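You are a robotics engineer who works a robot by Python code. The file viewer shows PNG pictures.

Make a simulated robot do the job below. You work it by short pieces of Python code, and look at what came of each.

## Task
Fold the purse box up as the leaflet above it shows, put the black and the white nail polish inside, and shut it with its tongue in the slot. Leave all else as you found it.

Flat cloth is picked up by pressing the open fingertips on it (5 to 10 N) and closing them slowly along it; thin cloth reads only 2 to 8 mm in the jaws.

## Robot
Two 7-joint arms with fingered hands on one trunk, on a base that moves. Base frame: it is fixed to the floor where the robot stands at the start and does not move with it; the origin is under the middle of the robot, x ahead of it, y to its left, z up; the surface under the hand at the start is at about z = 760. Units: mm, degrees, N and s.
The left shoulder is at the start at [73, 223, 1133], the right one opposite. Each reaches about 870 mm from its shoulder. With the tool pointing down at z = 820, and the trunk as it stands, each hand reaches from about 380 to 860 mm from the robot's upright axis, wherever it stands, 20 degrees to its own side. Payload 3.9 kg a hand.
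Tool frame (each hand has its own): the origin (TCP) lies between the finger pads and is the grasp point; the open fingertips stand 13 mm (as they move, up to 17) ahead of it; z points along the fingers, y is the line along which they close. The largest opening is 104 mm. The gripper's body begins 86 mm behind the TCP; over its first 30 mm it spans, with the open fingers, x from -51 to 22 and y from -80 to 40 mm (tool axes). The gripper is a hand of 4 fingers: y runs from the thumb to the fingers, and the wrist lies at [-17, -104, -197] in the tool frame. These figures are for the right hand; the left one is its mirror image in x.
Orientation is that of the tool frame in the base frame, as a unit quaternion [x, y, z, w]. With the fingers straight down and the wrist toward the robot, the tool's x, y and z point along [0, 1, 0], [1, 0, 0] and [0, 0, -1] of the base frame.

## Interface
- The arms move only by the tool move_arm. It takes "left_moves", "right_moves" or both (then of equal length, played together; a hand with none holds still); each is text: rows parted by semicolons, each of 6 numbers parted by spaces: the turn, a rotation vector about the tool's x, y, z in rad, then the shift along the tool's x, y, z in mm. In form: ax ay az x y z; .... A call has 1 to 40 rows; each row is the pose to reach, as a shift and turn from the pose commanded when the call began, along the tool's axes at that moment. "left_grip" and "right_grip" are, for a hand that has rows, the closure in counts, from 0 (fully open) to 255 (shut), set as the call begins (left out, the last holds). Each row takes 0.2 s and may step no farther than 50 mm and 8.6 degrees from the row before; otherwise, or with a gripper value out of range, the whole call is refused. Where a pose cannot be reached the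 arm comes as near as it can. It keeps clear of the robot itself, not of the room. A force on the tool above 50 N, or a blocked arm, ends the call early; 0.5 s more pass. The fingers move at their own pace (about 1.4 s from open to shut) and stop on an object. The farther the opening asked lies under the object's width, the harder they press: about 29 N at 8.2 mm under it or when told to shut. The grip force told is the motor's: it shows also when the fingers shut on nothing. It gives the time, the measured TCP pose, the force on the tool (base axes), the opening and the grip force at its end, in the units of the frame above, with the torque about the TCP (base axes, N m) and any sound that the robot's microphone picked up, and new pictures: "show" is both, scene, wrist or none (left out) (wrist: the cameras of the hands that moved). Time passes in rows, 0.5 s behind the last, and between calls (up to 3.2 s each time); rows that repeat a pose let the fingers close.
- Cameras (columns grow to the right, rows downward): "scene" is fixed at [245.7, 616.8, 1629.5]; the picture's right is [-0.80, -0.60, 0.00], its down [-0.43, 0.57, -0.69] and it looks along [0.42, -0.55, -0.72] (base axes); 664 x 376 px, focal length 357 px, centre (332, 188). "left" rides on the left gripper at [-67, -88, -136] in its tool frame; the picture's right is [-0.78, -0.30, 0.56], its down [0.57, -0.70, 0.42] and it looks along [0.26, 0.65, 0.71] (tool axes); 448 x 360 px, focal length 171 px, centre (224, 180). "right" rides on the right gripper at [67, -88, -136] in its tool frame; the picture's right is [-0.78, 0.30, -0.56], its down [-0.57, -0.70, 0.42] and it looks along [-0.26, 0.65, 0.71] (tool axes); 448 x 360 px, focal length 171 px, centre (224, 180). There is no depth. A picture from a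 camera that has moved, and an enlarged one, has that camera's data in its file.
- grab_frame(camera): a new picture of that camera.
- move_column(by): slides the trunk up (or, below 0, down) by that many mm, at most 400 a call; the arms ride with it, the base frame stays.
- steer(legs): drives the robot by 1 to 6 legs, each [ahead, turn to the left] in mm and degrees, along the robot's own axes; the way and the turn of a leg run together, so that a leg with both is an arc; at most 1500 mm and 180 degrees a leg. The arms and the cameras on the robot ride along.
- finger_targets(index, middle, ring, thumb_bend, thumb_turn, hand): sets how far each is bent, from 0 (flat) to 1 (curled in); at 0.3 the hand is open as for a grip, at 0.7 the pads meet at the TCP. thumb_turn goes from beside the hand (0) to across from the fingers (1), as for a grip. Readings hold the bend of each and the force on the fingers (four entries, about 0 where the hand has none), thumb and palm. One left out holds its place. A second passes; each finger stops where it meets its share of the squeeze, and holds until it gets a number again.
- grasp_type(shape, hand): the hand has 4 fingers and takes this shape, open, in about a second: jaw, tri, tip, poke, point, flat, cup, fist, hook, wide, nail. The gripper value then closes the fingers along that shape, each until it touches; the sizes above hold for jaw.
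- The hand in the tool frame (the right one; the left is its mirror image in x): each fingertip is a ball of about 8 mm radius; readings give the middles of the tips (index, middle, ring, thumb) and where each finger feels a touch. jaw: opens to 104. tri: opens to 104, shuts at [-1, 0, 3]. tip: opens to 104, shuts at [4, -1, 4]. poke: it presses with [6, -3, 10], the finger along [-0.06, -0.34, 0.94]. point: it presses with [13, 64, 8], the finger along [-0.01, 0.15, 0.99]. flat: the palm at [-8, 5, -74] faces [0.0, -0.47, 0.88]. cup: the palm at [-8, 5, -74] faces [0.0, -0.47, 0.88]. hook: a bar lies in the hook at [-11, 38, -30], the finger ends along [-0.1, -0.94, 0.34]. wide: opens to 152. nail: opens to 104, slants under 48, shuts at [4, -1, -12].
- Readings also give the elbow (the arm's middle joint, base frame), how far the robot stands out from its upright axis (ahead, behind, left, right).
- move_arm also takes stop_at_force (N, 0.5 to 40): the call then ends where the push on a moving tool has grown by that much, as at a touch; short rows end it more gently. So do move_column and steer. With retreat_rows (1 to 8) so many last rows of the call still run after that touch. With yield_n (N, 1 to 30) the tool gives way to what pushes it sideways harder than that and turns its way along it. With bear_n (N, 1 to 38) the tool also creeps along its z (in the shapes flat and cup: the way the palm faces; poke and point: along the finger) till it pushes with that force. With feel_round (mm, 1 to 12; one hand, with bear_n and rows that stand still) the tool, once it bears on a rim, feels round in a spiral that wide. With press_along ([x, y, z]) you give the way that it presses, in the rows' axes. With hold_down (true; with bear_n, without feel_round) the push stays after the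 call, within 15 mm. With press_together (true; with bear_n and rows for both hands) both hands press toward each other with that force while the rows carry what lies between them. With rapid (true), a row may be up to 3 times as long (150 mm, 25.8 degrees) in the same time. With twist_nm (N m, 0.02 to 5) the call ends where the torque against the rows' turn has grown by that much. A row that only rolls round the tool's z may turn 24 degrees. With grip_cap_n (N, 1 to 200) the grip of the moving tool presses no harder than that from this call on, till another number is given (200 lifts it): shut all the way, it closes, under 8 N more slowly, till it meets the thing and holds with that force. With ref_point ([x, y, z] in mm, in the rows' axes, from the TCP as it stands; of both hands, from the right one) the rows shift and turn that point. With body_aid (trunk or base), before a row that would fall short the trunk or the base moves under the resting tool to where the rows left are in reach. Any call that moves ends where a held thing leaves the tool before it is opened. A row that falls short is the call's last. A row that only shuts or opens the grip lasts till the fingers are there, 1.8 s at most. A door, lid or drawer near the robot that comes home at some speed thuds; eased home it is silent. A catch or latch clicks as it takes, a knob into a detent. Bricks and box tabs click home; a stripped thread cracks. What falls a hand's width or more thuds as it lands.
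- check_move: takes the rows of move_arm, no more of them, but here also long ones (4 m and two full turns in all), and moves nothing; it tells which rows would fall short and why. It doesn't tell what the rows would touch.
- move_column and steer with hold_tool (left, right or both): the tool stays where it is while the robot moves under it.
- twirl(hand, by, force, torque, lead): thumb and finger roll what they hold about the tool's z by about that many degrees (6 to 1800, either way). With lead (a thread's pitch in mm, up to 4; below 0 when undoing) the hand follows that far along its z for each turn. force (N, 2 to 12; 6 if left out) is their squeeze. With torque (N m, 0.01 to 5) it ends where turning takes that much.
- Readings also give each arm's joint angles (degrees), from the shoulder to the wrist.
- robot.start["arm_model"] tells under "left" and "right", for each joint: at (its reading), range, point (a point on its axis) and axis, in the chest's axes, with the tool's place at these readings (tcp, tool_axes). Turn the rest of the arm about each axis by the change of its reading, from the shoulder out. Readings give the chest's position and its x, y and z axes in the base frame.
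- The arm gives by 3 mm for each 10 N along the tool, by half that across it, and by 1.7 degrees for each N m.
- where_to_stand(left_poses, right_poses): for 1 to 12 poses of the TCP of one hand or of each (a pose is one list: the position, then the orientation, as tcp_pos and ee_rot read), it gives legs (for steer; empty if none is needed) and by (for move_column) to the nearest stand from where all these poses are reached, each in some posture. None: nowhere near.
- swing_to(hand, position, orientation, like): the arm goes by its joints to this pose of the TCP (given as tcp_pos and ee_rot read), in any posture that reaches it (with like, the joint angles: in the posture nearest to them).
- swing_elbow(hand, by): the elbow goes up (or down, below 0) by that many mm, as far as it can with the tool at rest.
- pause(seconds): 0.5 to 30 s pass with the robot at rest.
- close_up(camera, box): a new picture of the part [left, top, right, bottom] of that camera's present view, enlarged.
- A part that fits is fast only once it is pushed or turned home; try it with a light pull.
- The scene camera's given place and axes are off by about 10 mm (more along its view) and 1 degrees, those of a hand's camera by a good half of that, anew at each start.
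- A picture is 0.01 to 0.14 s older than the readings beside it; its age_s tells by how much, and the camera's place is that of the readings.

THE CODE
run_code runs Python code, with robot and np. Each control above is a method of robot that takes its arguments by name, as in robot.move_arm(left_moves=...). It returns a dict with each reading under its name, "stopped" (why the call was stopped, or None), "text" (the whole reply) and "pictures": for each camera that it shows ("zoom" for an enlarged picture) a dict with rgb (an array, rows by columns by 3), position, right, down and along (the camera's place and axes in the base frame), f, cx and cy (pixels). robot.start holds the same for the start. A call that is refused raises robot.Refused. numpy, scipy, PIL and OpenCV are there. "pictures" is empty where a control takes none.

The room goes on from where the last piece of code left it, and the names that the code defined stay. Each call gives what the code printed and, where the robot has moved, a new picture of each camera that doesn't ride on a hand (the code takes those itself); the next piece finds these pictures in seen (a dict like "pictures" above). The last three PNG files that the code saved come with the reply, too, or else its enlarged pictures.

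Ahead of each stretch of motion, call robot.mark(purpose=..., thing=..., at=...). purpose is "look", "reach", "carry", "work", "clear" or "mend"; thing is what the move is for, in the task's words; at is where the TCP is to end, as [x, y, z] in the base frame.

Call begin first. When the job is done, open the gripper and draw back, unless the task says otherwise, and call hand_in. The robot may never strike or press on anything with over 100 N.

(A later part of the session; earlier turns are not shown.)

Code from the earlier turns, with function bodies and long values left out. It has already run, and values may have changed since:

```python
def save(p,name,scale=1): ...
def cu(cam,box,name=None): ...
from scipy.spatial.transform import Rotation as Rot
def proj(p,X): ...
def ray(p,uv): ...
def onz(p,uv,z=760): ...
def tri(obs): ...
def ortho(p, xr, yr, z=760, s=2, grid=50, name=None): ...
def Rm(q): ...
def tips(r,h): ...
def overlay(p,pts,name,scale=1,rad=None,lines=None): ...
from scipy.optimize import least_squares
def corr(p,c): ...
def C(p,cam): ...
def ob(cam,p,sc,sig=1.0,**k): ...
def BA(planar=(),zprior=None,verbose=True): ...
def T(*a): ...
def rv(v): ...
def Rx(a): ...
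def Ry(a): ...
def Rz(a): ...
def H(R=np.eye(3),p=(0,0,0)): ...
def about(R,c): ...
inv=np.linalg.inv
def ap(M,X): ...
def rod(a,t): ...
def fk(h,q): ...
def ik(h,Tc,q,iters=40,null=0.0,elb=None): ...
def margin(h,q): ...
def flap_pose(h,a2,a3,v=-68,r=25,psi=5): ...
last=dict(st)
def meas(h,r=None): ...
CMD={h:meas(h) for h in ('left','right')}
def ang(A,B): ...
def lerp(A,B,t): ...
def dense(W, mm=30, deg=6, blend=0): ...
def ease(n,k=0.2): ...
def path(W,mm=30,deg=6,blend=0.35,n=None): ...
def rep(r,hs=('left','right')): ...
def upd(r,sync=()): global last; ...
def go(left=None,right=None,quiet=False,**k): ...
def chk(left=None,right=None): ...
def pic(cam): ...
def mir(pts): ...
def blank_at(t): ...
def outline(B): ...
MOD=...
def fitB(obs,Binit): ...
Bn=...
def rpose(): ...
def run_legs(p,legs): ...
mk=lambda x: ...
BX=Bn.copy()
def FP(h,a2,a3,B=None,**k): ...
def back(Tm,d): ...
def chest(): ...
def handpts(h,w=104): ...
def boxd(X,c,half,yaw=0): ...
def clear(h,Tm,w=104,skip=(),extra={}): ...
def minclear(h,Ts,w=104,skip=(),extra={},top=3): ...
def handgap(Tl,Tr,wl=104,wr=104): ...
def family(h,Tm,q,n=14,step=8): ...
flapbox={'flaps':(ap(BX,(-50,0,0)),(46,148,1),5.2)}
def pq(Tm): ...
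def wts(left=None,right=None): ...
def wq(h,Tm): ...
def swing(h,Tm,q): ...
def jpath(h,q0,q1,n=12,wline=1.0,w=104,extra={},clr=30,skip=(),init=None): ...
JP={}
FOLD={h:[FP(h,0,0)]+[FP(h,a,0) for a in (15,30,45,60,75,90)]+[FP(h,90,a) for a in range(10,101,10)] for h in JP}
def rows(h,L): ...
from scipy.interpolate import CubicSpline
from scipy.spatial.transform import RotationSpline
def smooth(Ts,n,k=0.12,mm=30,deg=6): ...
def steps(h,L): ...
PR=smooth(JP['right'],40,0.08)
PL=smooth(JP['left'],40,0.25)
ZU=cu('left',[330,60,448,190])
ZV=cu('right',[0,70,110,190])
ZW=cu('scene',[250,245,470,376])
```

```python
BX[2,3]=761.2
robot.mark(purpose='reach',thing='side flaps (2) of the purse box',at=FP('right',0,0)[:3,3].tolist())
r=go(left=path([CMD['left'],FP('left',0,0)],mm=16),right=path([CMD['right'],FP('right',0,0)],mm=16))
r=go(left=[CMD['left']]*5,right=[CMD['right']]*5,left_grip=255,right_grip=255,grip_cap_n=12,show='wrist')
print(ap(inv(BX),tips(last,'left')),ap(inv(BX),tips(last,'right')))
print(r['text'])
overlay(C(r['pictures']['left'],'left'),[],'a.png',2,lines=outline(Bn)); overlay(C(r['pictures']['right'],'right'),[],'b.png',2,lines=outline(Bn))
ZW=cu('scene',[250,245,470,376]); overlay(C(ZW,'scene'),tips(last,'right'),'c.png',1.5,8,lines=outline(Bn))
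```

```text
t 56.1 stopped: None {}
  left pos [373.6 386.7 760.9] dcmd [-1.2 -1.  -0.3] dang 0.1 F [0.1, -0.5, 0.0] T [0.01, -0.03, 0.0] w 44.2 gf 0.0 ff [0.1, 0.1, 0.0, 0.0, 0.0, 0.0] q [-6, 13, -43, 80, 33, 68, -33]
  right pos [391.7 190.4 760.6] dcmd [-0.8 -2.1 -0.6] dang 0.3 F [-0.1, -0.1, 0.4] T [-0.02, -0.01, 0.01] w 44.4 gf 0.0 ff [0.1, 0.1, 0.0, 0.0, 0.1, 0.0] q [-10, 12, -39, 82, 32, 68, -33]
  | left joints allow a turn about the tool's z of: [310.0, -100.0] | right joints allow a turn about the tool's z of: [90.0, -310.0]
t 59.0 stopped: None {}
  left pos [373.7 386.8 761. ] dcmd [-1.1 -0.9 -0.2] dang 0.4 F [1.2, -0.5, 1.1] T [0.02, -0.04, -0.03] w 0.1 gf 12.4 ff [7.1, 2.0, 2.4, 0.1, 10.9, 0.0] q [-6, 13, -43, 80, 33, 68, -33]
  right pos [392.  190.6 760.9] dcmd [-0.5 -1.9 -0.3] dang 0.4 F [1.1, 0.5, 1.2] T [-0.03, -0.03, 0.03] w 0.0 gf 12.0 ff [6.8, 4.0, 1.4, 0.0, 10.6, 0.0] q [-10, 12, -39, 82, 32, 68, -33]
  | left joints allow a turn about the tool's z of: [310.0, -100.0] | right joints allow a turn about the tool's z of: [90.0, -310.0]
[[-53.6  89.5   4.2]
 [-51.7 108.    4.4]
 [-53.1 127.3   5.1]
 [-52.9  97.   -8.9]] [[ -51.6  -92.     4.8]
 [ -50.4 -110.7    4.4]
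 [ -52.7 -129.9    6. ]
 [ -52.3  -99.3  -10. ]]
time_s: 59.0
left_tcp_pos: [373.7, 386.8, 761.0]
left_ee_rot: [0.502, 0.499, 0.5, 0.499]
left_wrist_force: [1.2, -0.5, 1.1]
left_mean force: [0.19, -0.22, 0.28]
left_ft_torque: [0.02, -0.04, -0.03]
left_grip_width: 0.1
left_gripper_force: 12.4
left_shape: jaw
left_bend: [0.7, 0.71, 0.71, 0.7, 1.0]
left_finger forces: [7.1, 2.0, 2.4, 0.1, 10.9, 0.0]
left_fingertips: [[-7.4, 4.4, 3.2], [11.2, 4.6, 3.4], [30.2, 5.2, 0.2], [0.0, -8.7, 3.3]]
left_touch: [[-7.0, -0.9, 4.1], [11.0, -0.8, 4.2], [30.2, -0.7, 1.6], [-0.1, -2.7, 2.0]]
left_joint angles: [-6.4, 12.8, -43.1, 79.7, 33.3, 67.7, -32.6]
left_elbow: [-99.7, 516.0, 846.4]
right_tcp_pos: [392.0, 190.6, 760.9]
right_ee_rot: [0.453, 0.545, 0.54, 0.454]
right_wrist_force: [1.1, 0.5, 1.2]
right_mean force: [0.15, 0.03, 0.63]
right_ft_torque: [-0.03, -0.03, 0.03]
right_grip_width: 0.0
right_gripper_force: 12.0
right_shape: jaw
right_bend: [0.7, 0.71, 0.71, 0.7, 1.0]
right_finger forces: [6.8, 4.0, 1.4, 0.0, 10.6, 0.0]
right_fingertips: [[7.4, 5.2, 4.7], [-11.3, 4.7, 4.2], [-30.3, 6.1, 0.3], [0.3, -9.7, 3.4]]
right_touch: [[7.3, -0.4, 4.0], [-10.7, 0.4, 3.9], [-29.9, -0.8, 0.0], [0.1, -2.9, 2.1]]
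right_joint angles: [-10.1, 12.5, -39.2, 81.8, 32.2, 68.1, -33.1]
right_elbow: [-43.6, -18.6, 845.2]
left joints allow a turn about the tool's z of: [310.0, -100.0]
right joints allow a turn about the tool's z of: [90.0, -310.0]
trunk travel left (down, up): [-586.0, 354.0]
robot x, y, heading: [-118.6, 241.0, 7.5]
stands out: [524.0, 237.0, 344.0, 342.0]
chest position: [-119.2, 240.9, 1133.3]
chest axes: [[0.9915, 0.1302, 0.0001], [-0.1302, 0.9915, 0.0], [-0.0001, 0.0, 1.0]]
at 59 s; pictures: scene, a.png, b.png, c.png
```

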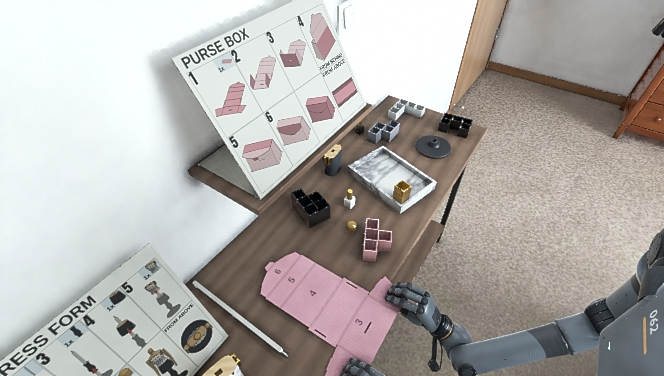

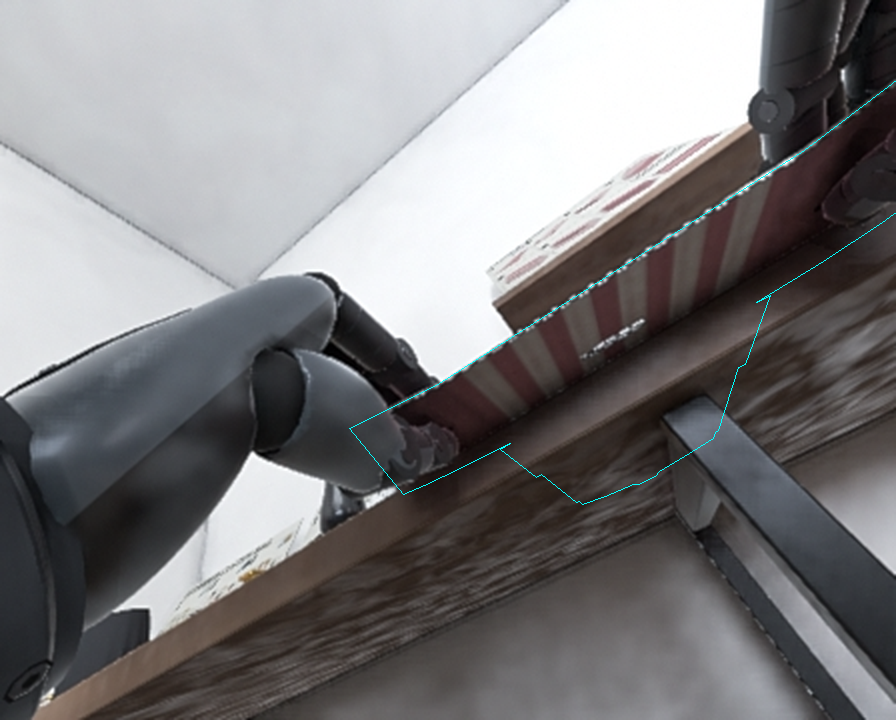

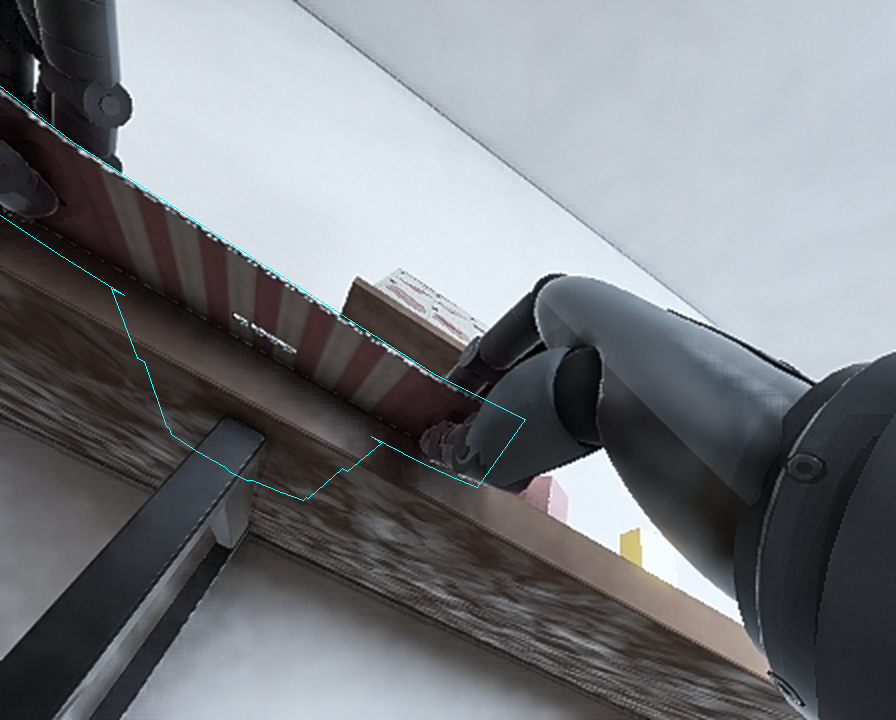

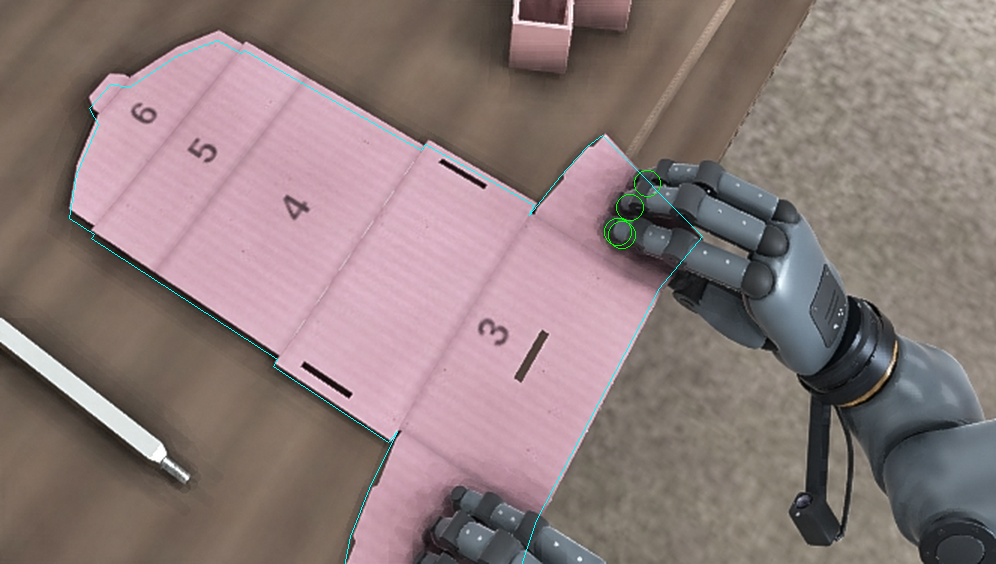

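```python
BX[2,3]=761.0; UH=75.3
GF={}
for h in ('left','right'):
    g=inv(BX)@meas(h); g[2,3]=1.8; g[:3,:3]=flap_pose(h,0,0,psi=5)[:3,:3]; GF[h]=g; print(h,g[:3,3])
def FQ(h,a2,a3,B=None):
    s=1 if h=='left' else -1
    return (BX if B is None else B)@H(Ry(a3))@about(Rx(s*a2),(0,s*UH,0))@GF[h]
A2=list(ease(18)*90)
LL={h:[FQ(h,a,0) for a in A2] for h in GF}
r=chk(left=LL['left']+[FQ('left',90,a) for a in range(5,101,5)],right=LL['right']+[FQ('right',90,a) for a in range(5,101,5)])
if r['text'].startswith('every'):
    robot.mark(purpose='work',thing='side flaps (2) of the purse box: fold up',at=LL['right'][-1][:3,3].tolist())
    r=go(left=LL['left']+LL['left'][-1:]*2,right=LL['right']+LL['right'][-1:]*2,show='wrist')
    for h in GF: print(last[h+'_touch'],last[h+'_mean force'])
    save(r['pictures']['left'],'a.png',2); save(r['pictures']['right'],'b.png',2)
    ZW=cu('scene',[250,245,470,376]); overlay(C(ZW,'scene'),tips(last,'right'),'c.png',1.5,8,lines=outline(Bn))
```

```text
left [-56.1  97.2   1.8]
right [-55.6 -99.8   1.8]
every row is in reach
left fingertips at the last pose, as now bent (base frame): [[456.0, 366.0, 810.0], [473.0, 367.0, 806.0], [492.0, 369.0, 804.0], [461.0, 380.0, 809.0]]
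right fingertips at the last pose, as now bent (base frame): [[470.0, 228.0, 809.0], [487.0, 230.0, 804.0], [506.0, 233.0, 803.0], [478.0, 215.0, 808.0]]
t 63.3 stopped: None {}
  left pos [375.2 363.1 782. ] dcmd [-0.6 -0.1 -0.9] dang 0.1 F [0.0, 1.9, 2.4] T [0.04, -0.05, -0.02] w 0.1 gf 11.8 ff [7.9, 1.2, 1.4, 0.1, 11.9, 0.0] q [-15, 26, -38, 111, -3, 3, -74]
  right pos [390.  216.3 786.1] dcmd [ 0.4 -0.5  0.6] dang 0.2 F [-0.1, -1.7, 0.3] T [-0.03, -0.01, 0.06] w 0.0 gf 12.2 ff [6.1, 2.6, 1.2, 0.0, 11.8, 0.0] q [-20, 24, -35, 114, -4, 2, -74]
  | left joints allow a turn about the tool's z of: [200.0, -140.0] | right joints allow a turn about the tool's z of: [140.0, -200.0]
[[-7.3, 0.3, 4.9], [10.3, -1.7, 3.0], [28.8, -2.9, 0.1], [-0.3, -3.4, 3.5]] [-0.4, 1.34, 2.56]
[[7.3, -1.5, 4.3], [-10.2, -1.7, 3.2], [-28.8, -1.8, 0.1], [-0.5, -2.1, 2.7]] [0.15, -1.95, 0.09]
at 63 s; pictures: scene, a.png, b.png, c.png
```

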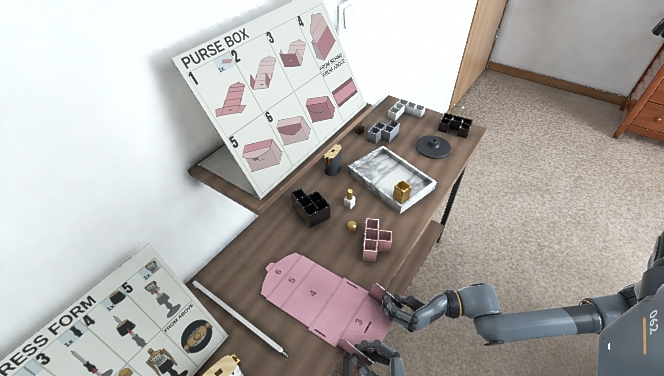

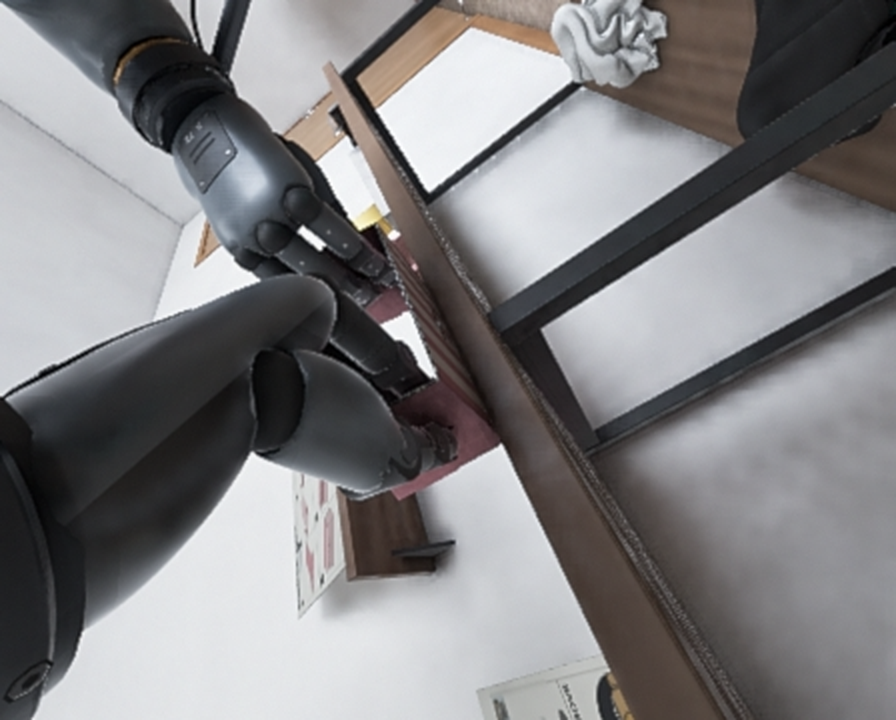

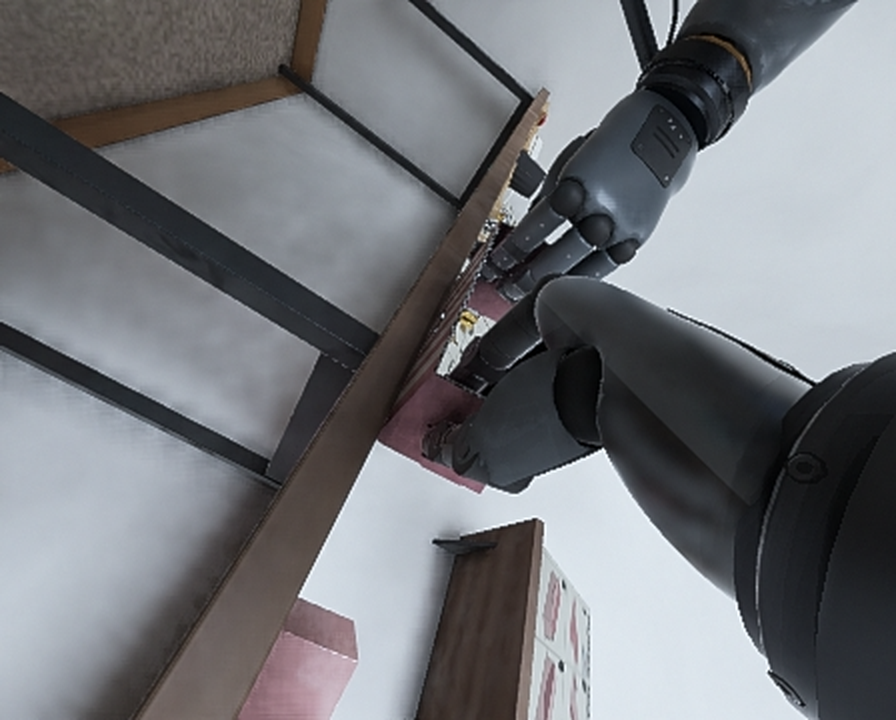

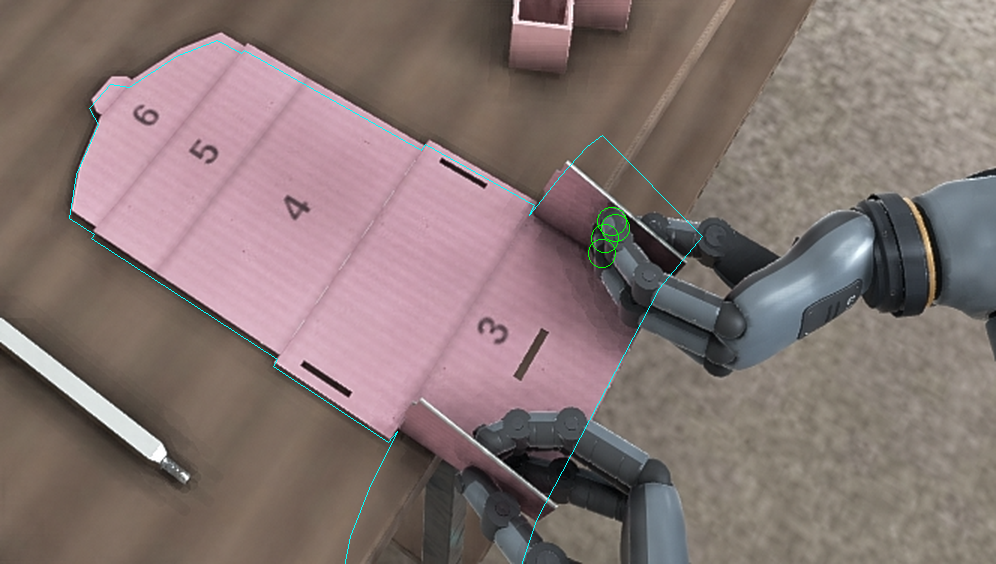

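```python
VB,VT,VF,VG=77.3,165.7,214.5,261.0
PAN={'base':mir([(0,82.9),(VB,82.9)]),'front':mir([(-87.4,UH),(0,UH)]),
 'L':[(-87.4,UH),(-94.8,118.5),(-13.8,148),(-11.7,136),(-9,134.4),(-4.3,108.5),(-6.5,106.6),(-1.2,UH)],
 'back':mir([(VB,78.2),(VT,78.2)]),'top':mir([(VT,78.2),(VF,78.2)]),'flap':mir([(VF,75.1),(234.3,75.1),(249.6,50.3),(VG,16)]),'tongue':mir([(VG,15.5),(266,15.5),(273,10.5)])}
PAN['R']=[(v,-u) for v,u in PAN['L']]
SL={'base':[[(31.4,s*73),(64.3,s*73),(64.3,s*77),(31.4,s*77)] for s in (1,-1)],'front':[[(-39.5,16.4),(-44.2,16.4),(-44.2,-16.4),(-39.5,-16.4)]]}
def frames(B,a):
    F={'base':B}; F['front']=B@H(Ry(a.get('front',0)))
    F['L']=F['front']@about(Rx(a.get('L',0)),(0,UH,0)); F['R']=F['front']@about(Rx(-a.get('R',0)),(0,-UH,0))
    M=B
    for n,v in (('back',VB),('top',VT),('flap',VF),('tongue',VG)):
        M=M@about(Ry(-a.get(n,0)),(v,0,0)); F[n]=M
    return F
OWN={}
for n in MOD: OWN[n]='base' if n[0]=='b' or n[:2] in('sL','sR') else 'front' if n[:2]=='s3' or n[0]=='c' else 'L' if n[:2]=='fL' or n[:4]=='tabL' else 'R' if n[:2]=='fR' or n[:4]=='tabR' else 'flap' if n[:2]=='p6' else 'top'
for n,pn,vu in (('p4L','back',(VT,78.2)),('p4R','back',(VT,-78.2)),('tgL','tongue',(273,10.5)),('tgR','tongue',(273,-10.5)),('tgLb','flap',(VG,15.8)),('tgRb','flap',(VG,-15.8)),('p6L2','flap',(249.6,50.3)),('p6R2','flap',(249.6,-50.3))): MOD[n]=vu;OWN[n]=pn
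def mpt(F,n,w=0): return ap(F[OWN[n]],MOD[n]+(w,))
def mlines(B,a,only=None):
    F=frames(B,a);o=[]
    for n,pl in PAN.items():
        if only and n not in only: continue
        for poly in [pl]+SL.get(n,[]): o.append(ap(F[n],[(v,u,0) for v,u in poly+poly[:1]]))
    return o
def fitM(obs,B,a,free=(),dof=(0,1,5),sig=None):
    # obs: (pic, scale, {name:(u,v[,w])})
    def mk(x):
        d=np.zeros(6); d[list(dof)]=x[:len(dof)]
        aa=dict(a); aa.update({n:x[len(dof)+i] for i,n in enumerate(free)})
        return B@H(rv(np.radians(d[3:])),d[:3]),aa
    def f(x):
        F=frames(*mk(x)); o=[]
        for p,sc,dct in obs:
            for n,uv in dct.items():
                X=mpt(F,n,uv[2] if len(uv)>2 else 0); o+=list((proj(p,X)-np.array(uv[:2])/sc)*((X-p['position'])@p['along'])/p['f'])
        return np.array(o+list(x[:len(dof)]*0.02))
    s=least_squares(f,[0]*len(dof)+[a.get(n,0) for n in free]); Bq,aa=mk(s.x)
    print('pose',Bq[:3,3],'rpy',Rot.from_matrix(Bq[:3,:3]).as_euler('xyz',degrees=True),{k:round(float(v),1) for k,v in aa.items()},'res',np.round(s.fun[:len(s.fun)-len(dof)],1)); return Bq,aa
Bq,aa=fitM([(C(ZW,'scene'),1.5,dict(fLob=(420,401),fLot=(556,507),fRob=(568,162),fRot=(685,260),bFL=(392,438,.9),bBL=(277,362,.9),bBR=(429,141,.9),s3_b=(522,380,.9),s3_c=(543,328,.9)))],BX,dict(L=90,R=90,front=0),free=('L','R','front'),dof=(0,1,4,5))
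overlay(C(ZW,'scene'),[],'a.png',1.5,lines=mlines(Bq,aa))
for h in GF: print(h,ap(inv(BX),tips(last,h)))
```

```text
pose [438.  292.3 761. ] rpy [ 0.  -0.6  5.1] {'L': 85.3, 'R': 87.4, 'front': -1.3} res [-0.  -0.1  0.2  0.2 -0.6 -0.2  1.1  0.3 -0.   0.1 -0.2  0.1  0.1 -0.1 -0.1 -0.  -0.4 -0.4]
left [[-52.3  68.7  13.3]
 [-52.4  68.9  31.9]
 [-54.1  71.4  51. ]
 [-53.5  82.2  20.7]]
right [[-51.3 -68.8  17.3]
 [-51.4 -68.7  36.5]
 [-52.7 -70.9  55.2]
 [-51.9 -83.7  24.5]]
at 63 s; pictures: a.png
```

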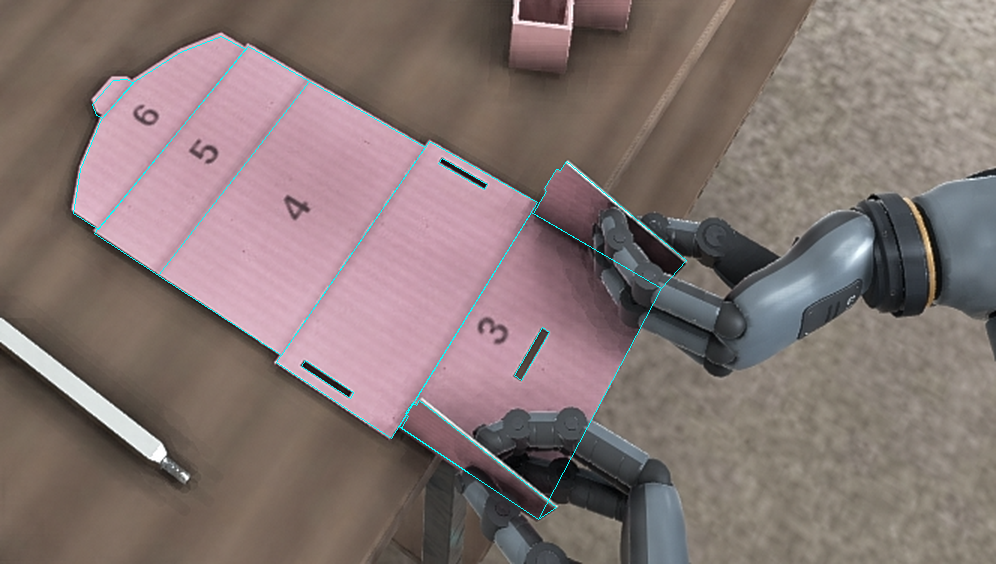

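```python
GF['left'][1,3]+=1.5; GF['right'][1,3]-=0.5
A2c={'left':94.5,'right':92.5}
E=ease(22)
LL={h:[FQ(h,90+(A2c[h]-90)*min(1,e*2),e*90) for e in E] for h in GF}
robot.mark(purpose='work',thing='front (3) of the purse box: fold up',at=LL['right'][-1][:3,3].tolist())
r=go(left=LL['left']+LL['left'][-1:]*2,right=LL['right']+LL['right'][-1:]*2,show='wrist',left_grip=255,right_grip=255,grip_cap_n=20)
for h in GF: print(last[h+'_touch'],last[h+'_mean force'])
a=dict(L=90,R=90,front=90)
overlay(C(r['pictures']['left'],'left'),[],'a.png',2,lines=mlines(BX,a,('base','L','front'))); overlay(C(r['pictures']['right'],'right'),[],'b.png',2,lines=mlines(BX,a,('base','R','front')))
ZW=cu('scene',[250,230,440,376]); overlay(C(ZW,'scene'),[],'c.png',1.5,8,lines=mlines(BX,a))
```

```text
t 68.3 stopped: None {}
  left pos [455.1 369.5 818. ] dcmd [0.1 1.  0.9] dang 0.5 F [-1.7, 1.9, 2.3] T [-0.03, 0.03, -0.03] w 0.1 gf 20.2 ff [13.1, 3.0, 2.7, 0.0, 21.1, 0.1] q [49, 29, -36, 79, 84, -85, -54]
  right pos [468.5 223.5 817.3] dcmd [-1.3 -1.7  0.7] dang 0.1 F [0.8, -0.8, 2.6] T [0.01, -0.04, 0.03] w 0.0 gf 20.0 ff [11.8, 4.2, 2.3, 0.0, 19.3, 0.0] q [43, 33, -31, 84, 82, -85, -50]
  | left joints allow a turn about the tool's z of: [50.0, -150.0] | right joints allow a turn about the tool's z of: [140.0, -80.0]
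[[-6.8, 0.3, 4.9], [11.7, -0.6, 3.0], [29.5, -1.3, 0.4], [-0.2, -3.3, 1.6]] [-0.02, 1.72, 2.22]
[[7.1, -0.1, 4.7], [-10.7, -1.6, 3.7], [-29.5, -3.0, -0.3], [-0.9, -2.6, 2.3]] [1.31, -1.22, 1.62]
at 68 s; pictures: scene, a.png, b.png, c.png
```

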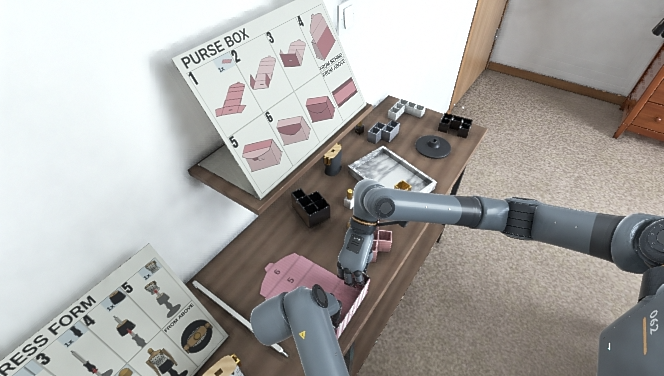

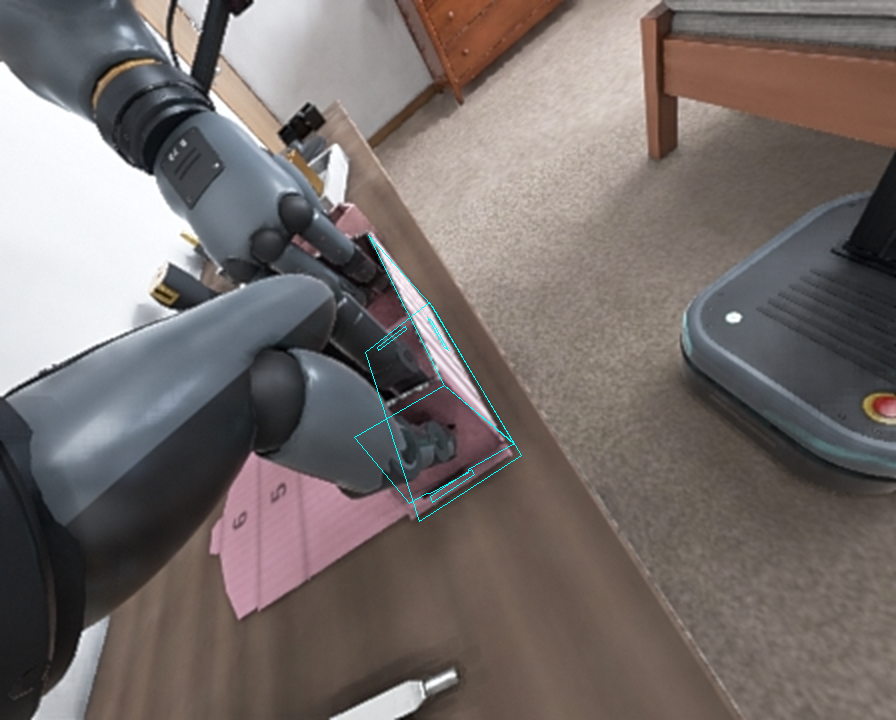

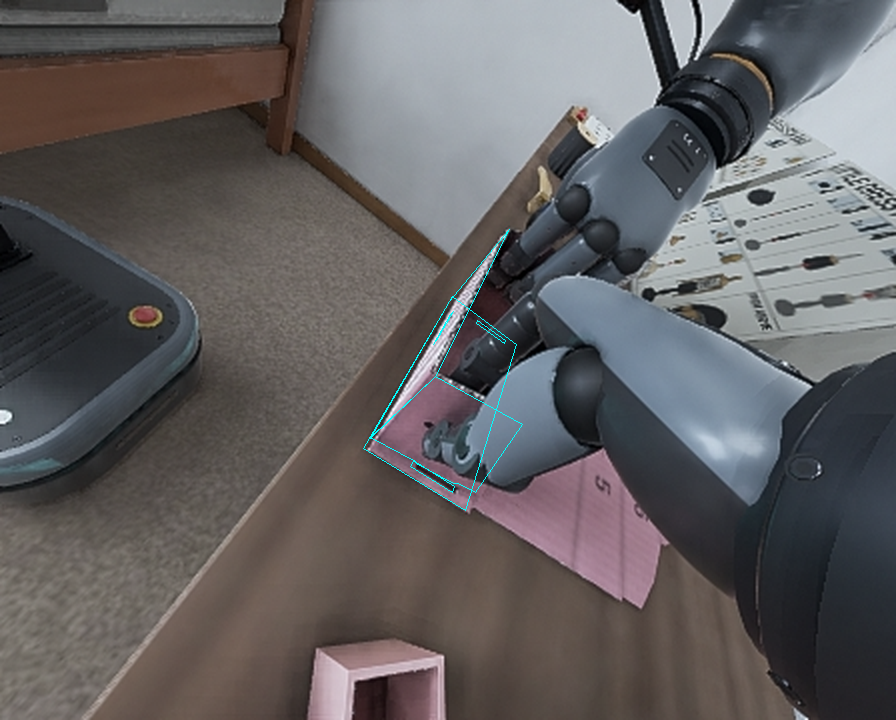

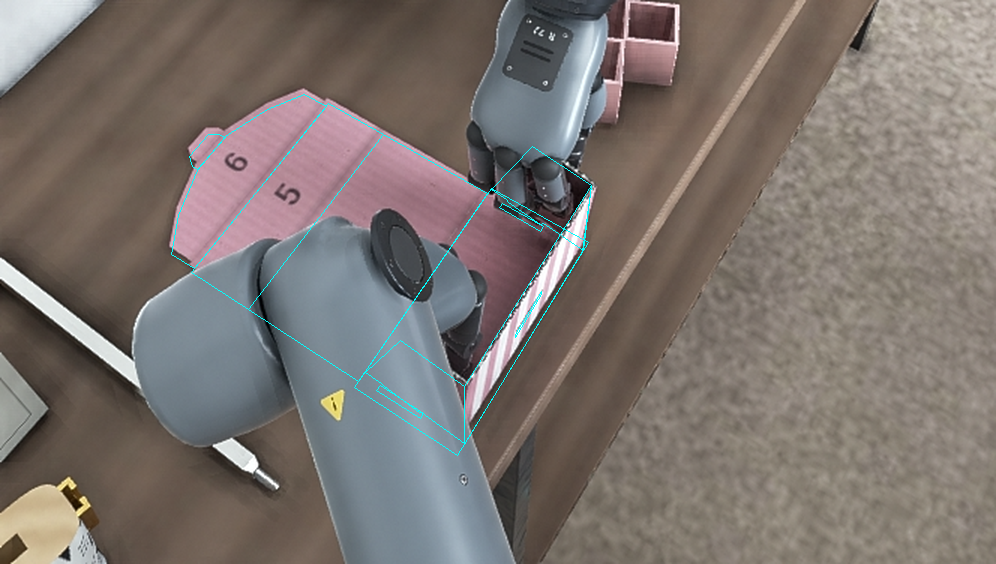

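```python
ZX=cu('left',[195,205,270,265]); save(ZX,'a.png',2)
ZY=cu('right',[175,200,250,260]); save(ZY,'b.png',2)
```

```text
at 68 s; pictures: a.png, b.png
```

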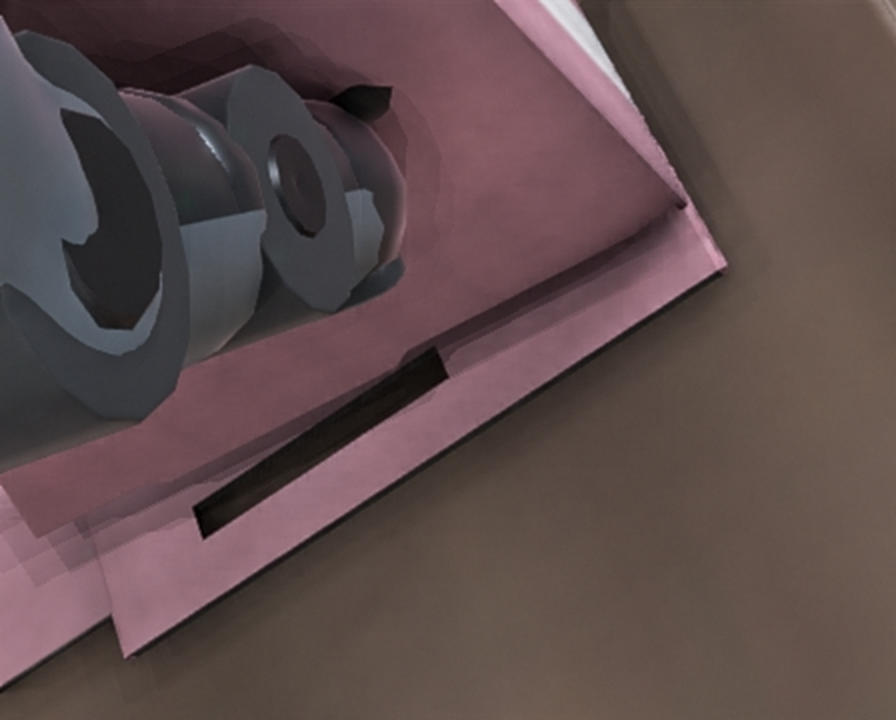

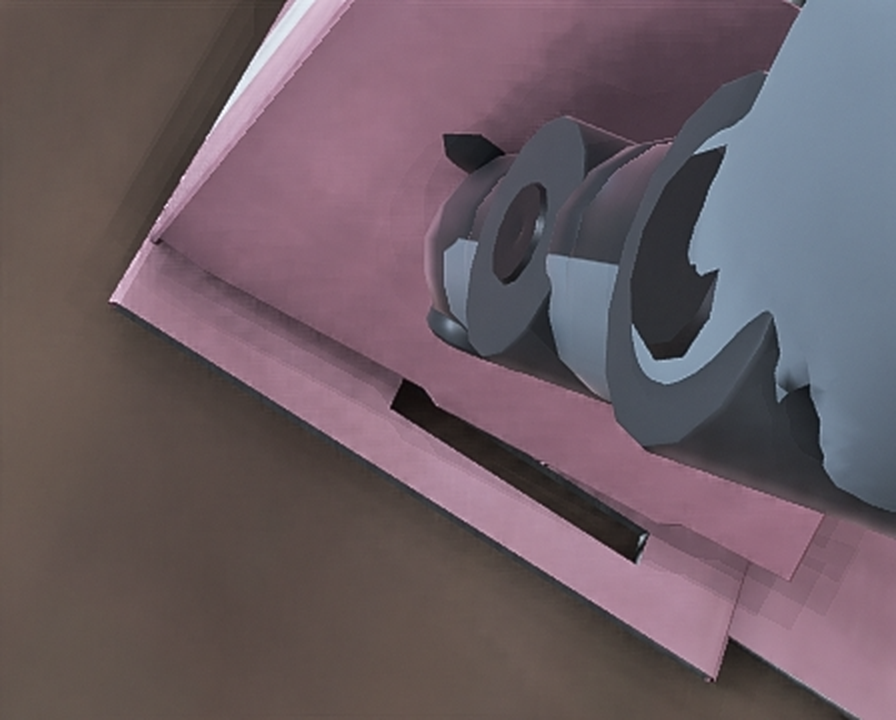

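```python
LF=pic('left');RF=pic('right')
a=dict(L=90,R=90,front=88)
oL=[(C(ZX,'left'),2,dict(bFL=(727,268,.9),bBL=(126,657,.9),sL_no=(449,377,.9),sL_fo=(203,540,.9),sL_ni=(436,347,.9),sL_fi=(192,508,.9),fLob=(40,537,-.9))),(C(LF,'left'),2,dict(cRt=(372,233)))]
oR=[(C(ZY,'right'),2,dict(bFR=(110,301,.9),bBR=(713,681,.9),sR_no=(390,408,.9),sR_fo=(637,563,.9),sR_fi=(648,535,.9),fRob=(791,580,-.9),tabR1=(436,406,-.9),tabR2=(655,524,-.9))),(C(RF,'right'),2,dict(cLt=(510,230)))]
Bl,al=fitM(oL,BX,a,free=('L','front'),dof=(0,1,2,4,5))
Br,ar=fitM(oR,BX,a,free=('R','front'),dof=(0,1,2,4,5))
overlay(C(ZX,'left'),[],'a.png',2,lines=mlines(Bl,al,('base','L','front'))); overlay(C(ZY,'right'),[],'b.png',2,lines=mlines(Br,ar,('base','R','front')))
```

```text
pose [444.3 291.2 759.3] rpy [-0.  -0.8  5.3] {'L': 90.5, 'R': 90.0, 'front': 85.5} res [-0.6 -0.3 -0.1  0.1  0.   0.3  0.   0.3 -0.2 -0.  -0.   0.1  0.8 -0.2  0.  -0.3]
pose [442.9 296.4 760.7] rpy [-0.   1.   4.5] {'L': 90.0, 'R': 88.9, 'front': 85.6} res [ 1.1 -0.1  0.1 -0.   0.4  0.4  0.   0.7  0.1  0.1 -0.8 -0.1 -0.7 -0.2 -0.2 -0.3  0.  -0.4]
at 68 s; pictures: a.png, b.png
```

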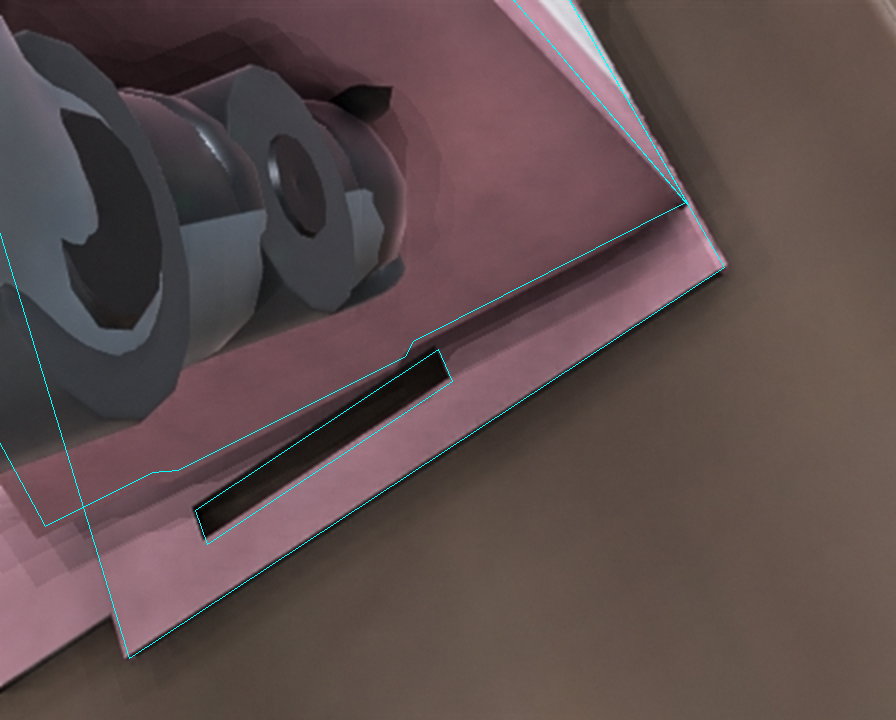

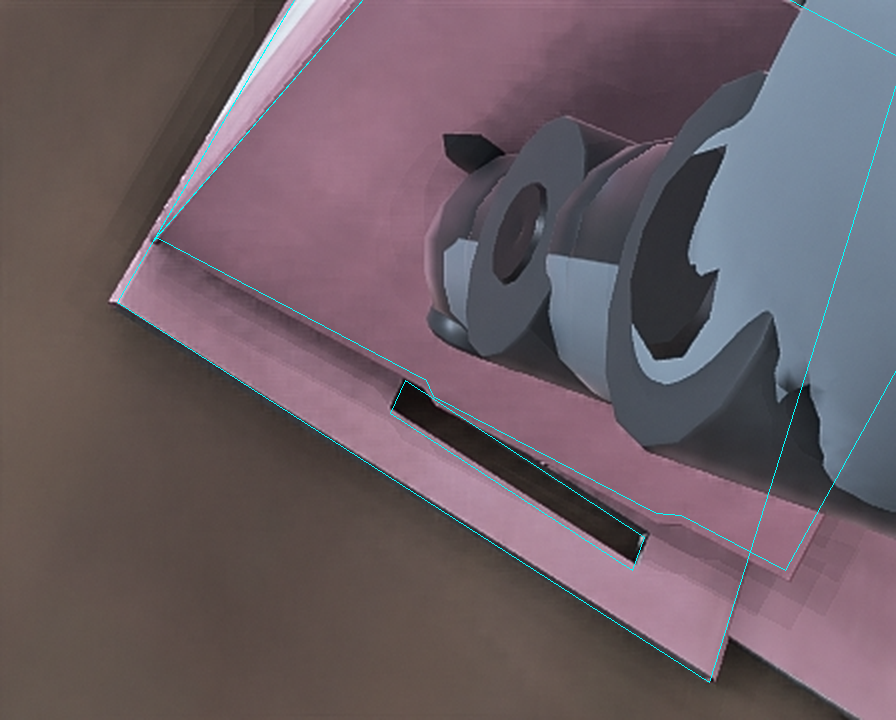

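```python
B2=H(Rz(5.0),(443.0,293.8,761.0))
def rotF(Tm,da,B): return B@H(Ry(da))@inv(B)@Tm
T0={'left':CMD['left'].copy(),'right':FQ('right',93.3,90)}
E=ease(12)
LL={h:[H(p=(0,0,0.5*e))@rotF(T0[h],16*e,B2) for e in E] for h in GF}
robot.mark(purpose='work',thing='front (3) of the purse box: tabs into the base slots',at=LL['right'][-1][:3,3].tolist())
r=go(left=LL['left']+LL['left'][-1:]*2,right=LL['right']+LL['right'][-1:]*2)
for h in GF: print(last[h+'_touch'],last[h+'_mean force'])
ZX=cu('left',[195,205,270,265]); save(ZX,'a.png',2)
ZY=cu('right',[175,200,250,260]); save(ZY,'b.png',2)
```

```text
t 71.1 stopped: None {}
  left pos [469.7 369.6 810.8] dcmd [-0.  -0.2  0.4] dang 0.4 F [-1.8, 3.5, 4.3] T [-0.02, -0.08, -0.04] w 0.1 gf 19.8 ff [12.4, 3.1, 2.2, 0.0, 21.3, 0.0] q [64, 17, -36, 41, 91, -95, -62]
  right pos [483.9 225.  810.5] dcmd [-0.3 -1.8  1.2] dang 0.3 F [-1.0, -3.6, 2.2] T [0.02, -0.09, 0.09] w 0.0 gf 19.7 ff [10.1, 3.8, 3.7, 0.0, 20.7, 0.0] q [56, 24, -32, 54, 90, -96, -56]
  | left joints allow a turn about the tool's z of: [0.0, -180.0] | right joints allow a turn about the tool's z of: [190.0, -10.0] | heard: click, click
[[-7.7, 0.0, 4.2], [10.9, -1.2, 3.1], [29.0, -2.1, 0.0], [-0.9, -2.6, 2.7]] [-1.32, 3.84, 3.91]
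[[7.4, -1.6, 4.5], [-10.8, -2.1, 3.7], [-29.2, -3.1, -0.9], [0.6, -3.0, 3.1]] [-0.96, -2.82, 2.79]
at 71 s; pictures: scene, a.png, b.png
```

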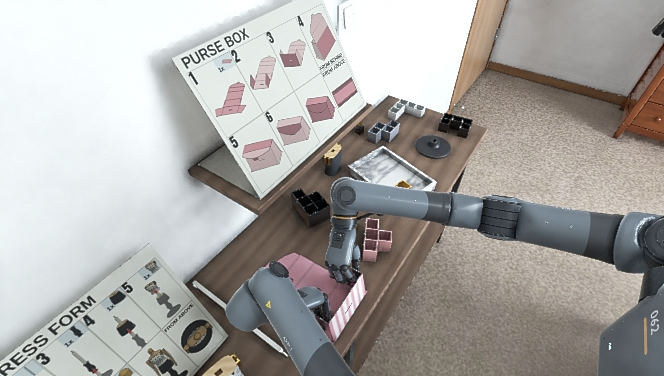

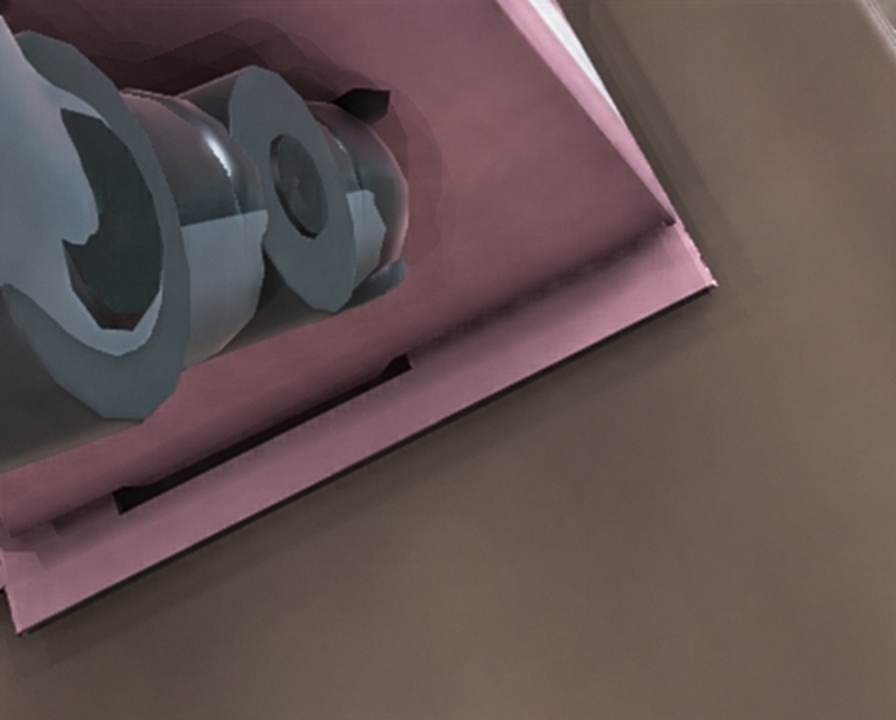

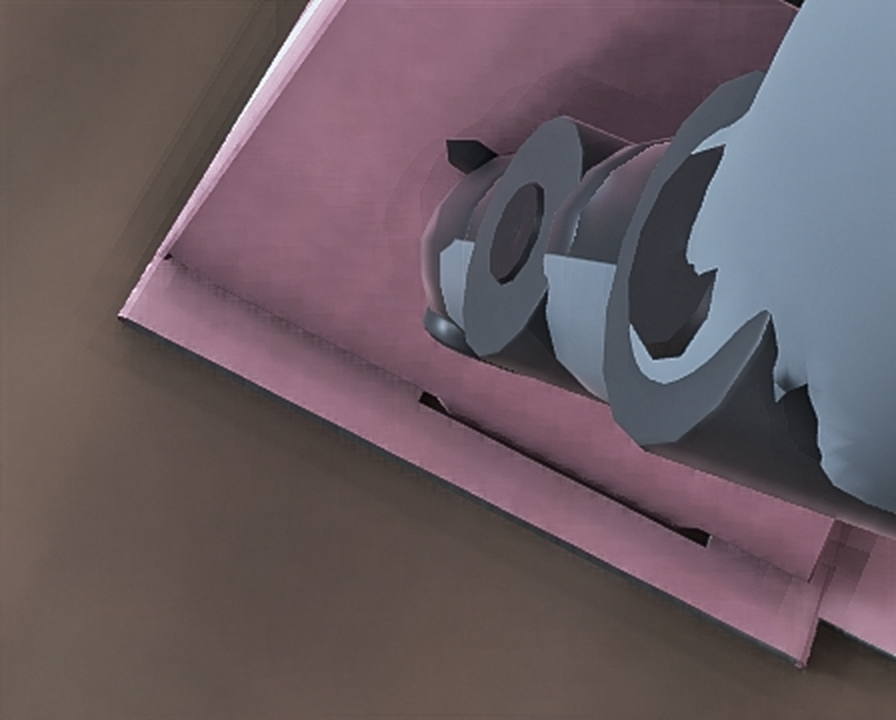

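```python
LF=pic('left');RF=pic('right')
a=dict(L=90,R=90,front=99)
oL=[(C(ZX,'left'),2,dict(bFL=(717,286,.9),bBL=(19,632,.9),sL_no=(412,368,.9),sL_fo=(120,515,.9)))]
oR=[(C(ZY,'right'),2,dict(bFR=(118,317,.9),bBR=(803,666,.9),sR_no=(418,402,.9),sR_fo=(706,548,.9)))]
B3,_=fitM(oL+oR,B2,a,dof=(0,1,5))
overlay(C(LF,'left'),[],'a.png',2,lines=mlines(B3,a)); overlay(C(RF,'right'),[],'b.png',2,lines=mlines(B3,a))
ortho(C(LF,'left'),(380,560),(100,520),z=760.1,s=2.5,grid=20,name='c.png')
GB={h:inv(B3)@CMD[h] for h in GF}
for h in GF:
    p,r_=handpts(h,0); X=ap(GB[h],p); m=np.abs(X[:,1])<78+r_
    lam=np.degrees(np.arctan2(X[:,2],X[:,0]-VB)-np.arcsin(r_/np.hypot(X[:,2],X[:,0]-VB))); print(h,GB[h][:3,3],np.sort(lam[m])[:5])
```

```text
pose [443.2 293.6 761. ] rpy [0.  0.  5.4] {'L': 90.0, 'R': 90.0, 'front': 99.0} res [ 0.1 -0.1  0.1  1.2  0.3  0.9  0.2  1.2 -1.1  1.   0.   0.  -0.7  1.  -0.3  0.6]
left [33.5 73.4 49.4] [71.3 72.4 77.7 80.2 83. ]
right [ 34.4 -70.4  48.3] [71.1 71.7 76.6 78.8 81.2]
at 71 s; pictures: a.png, b.png, c.png
```

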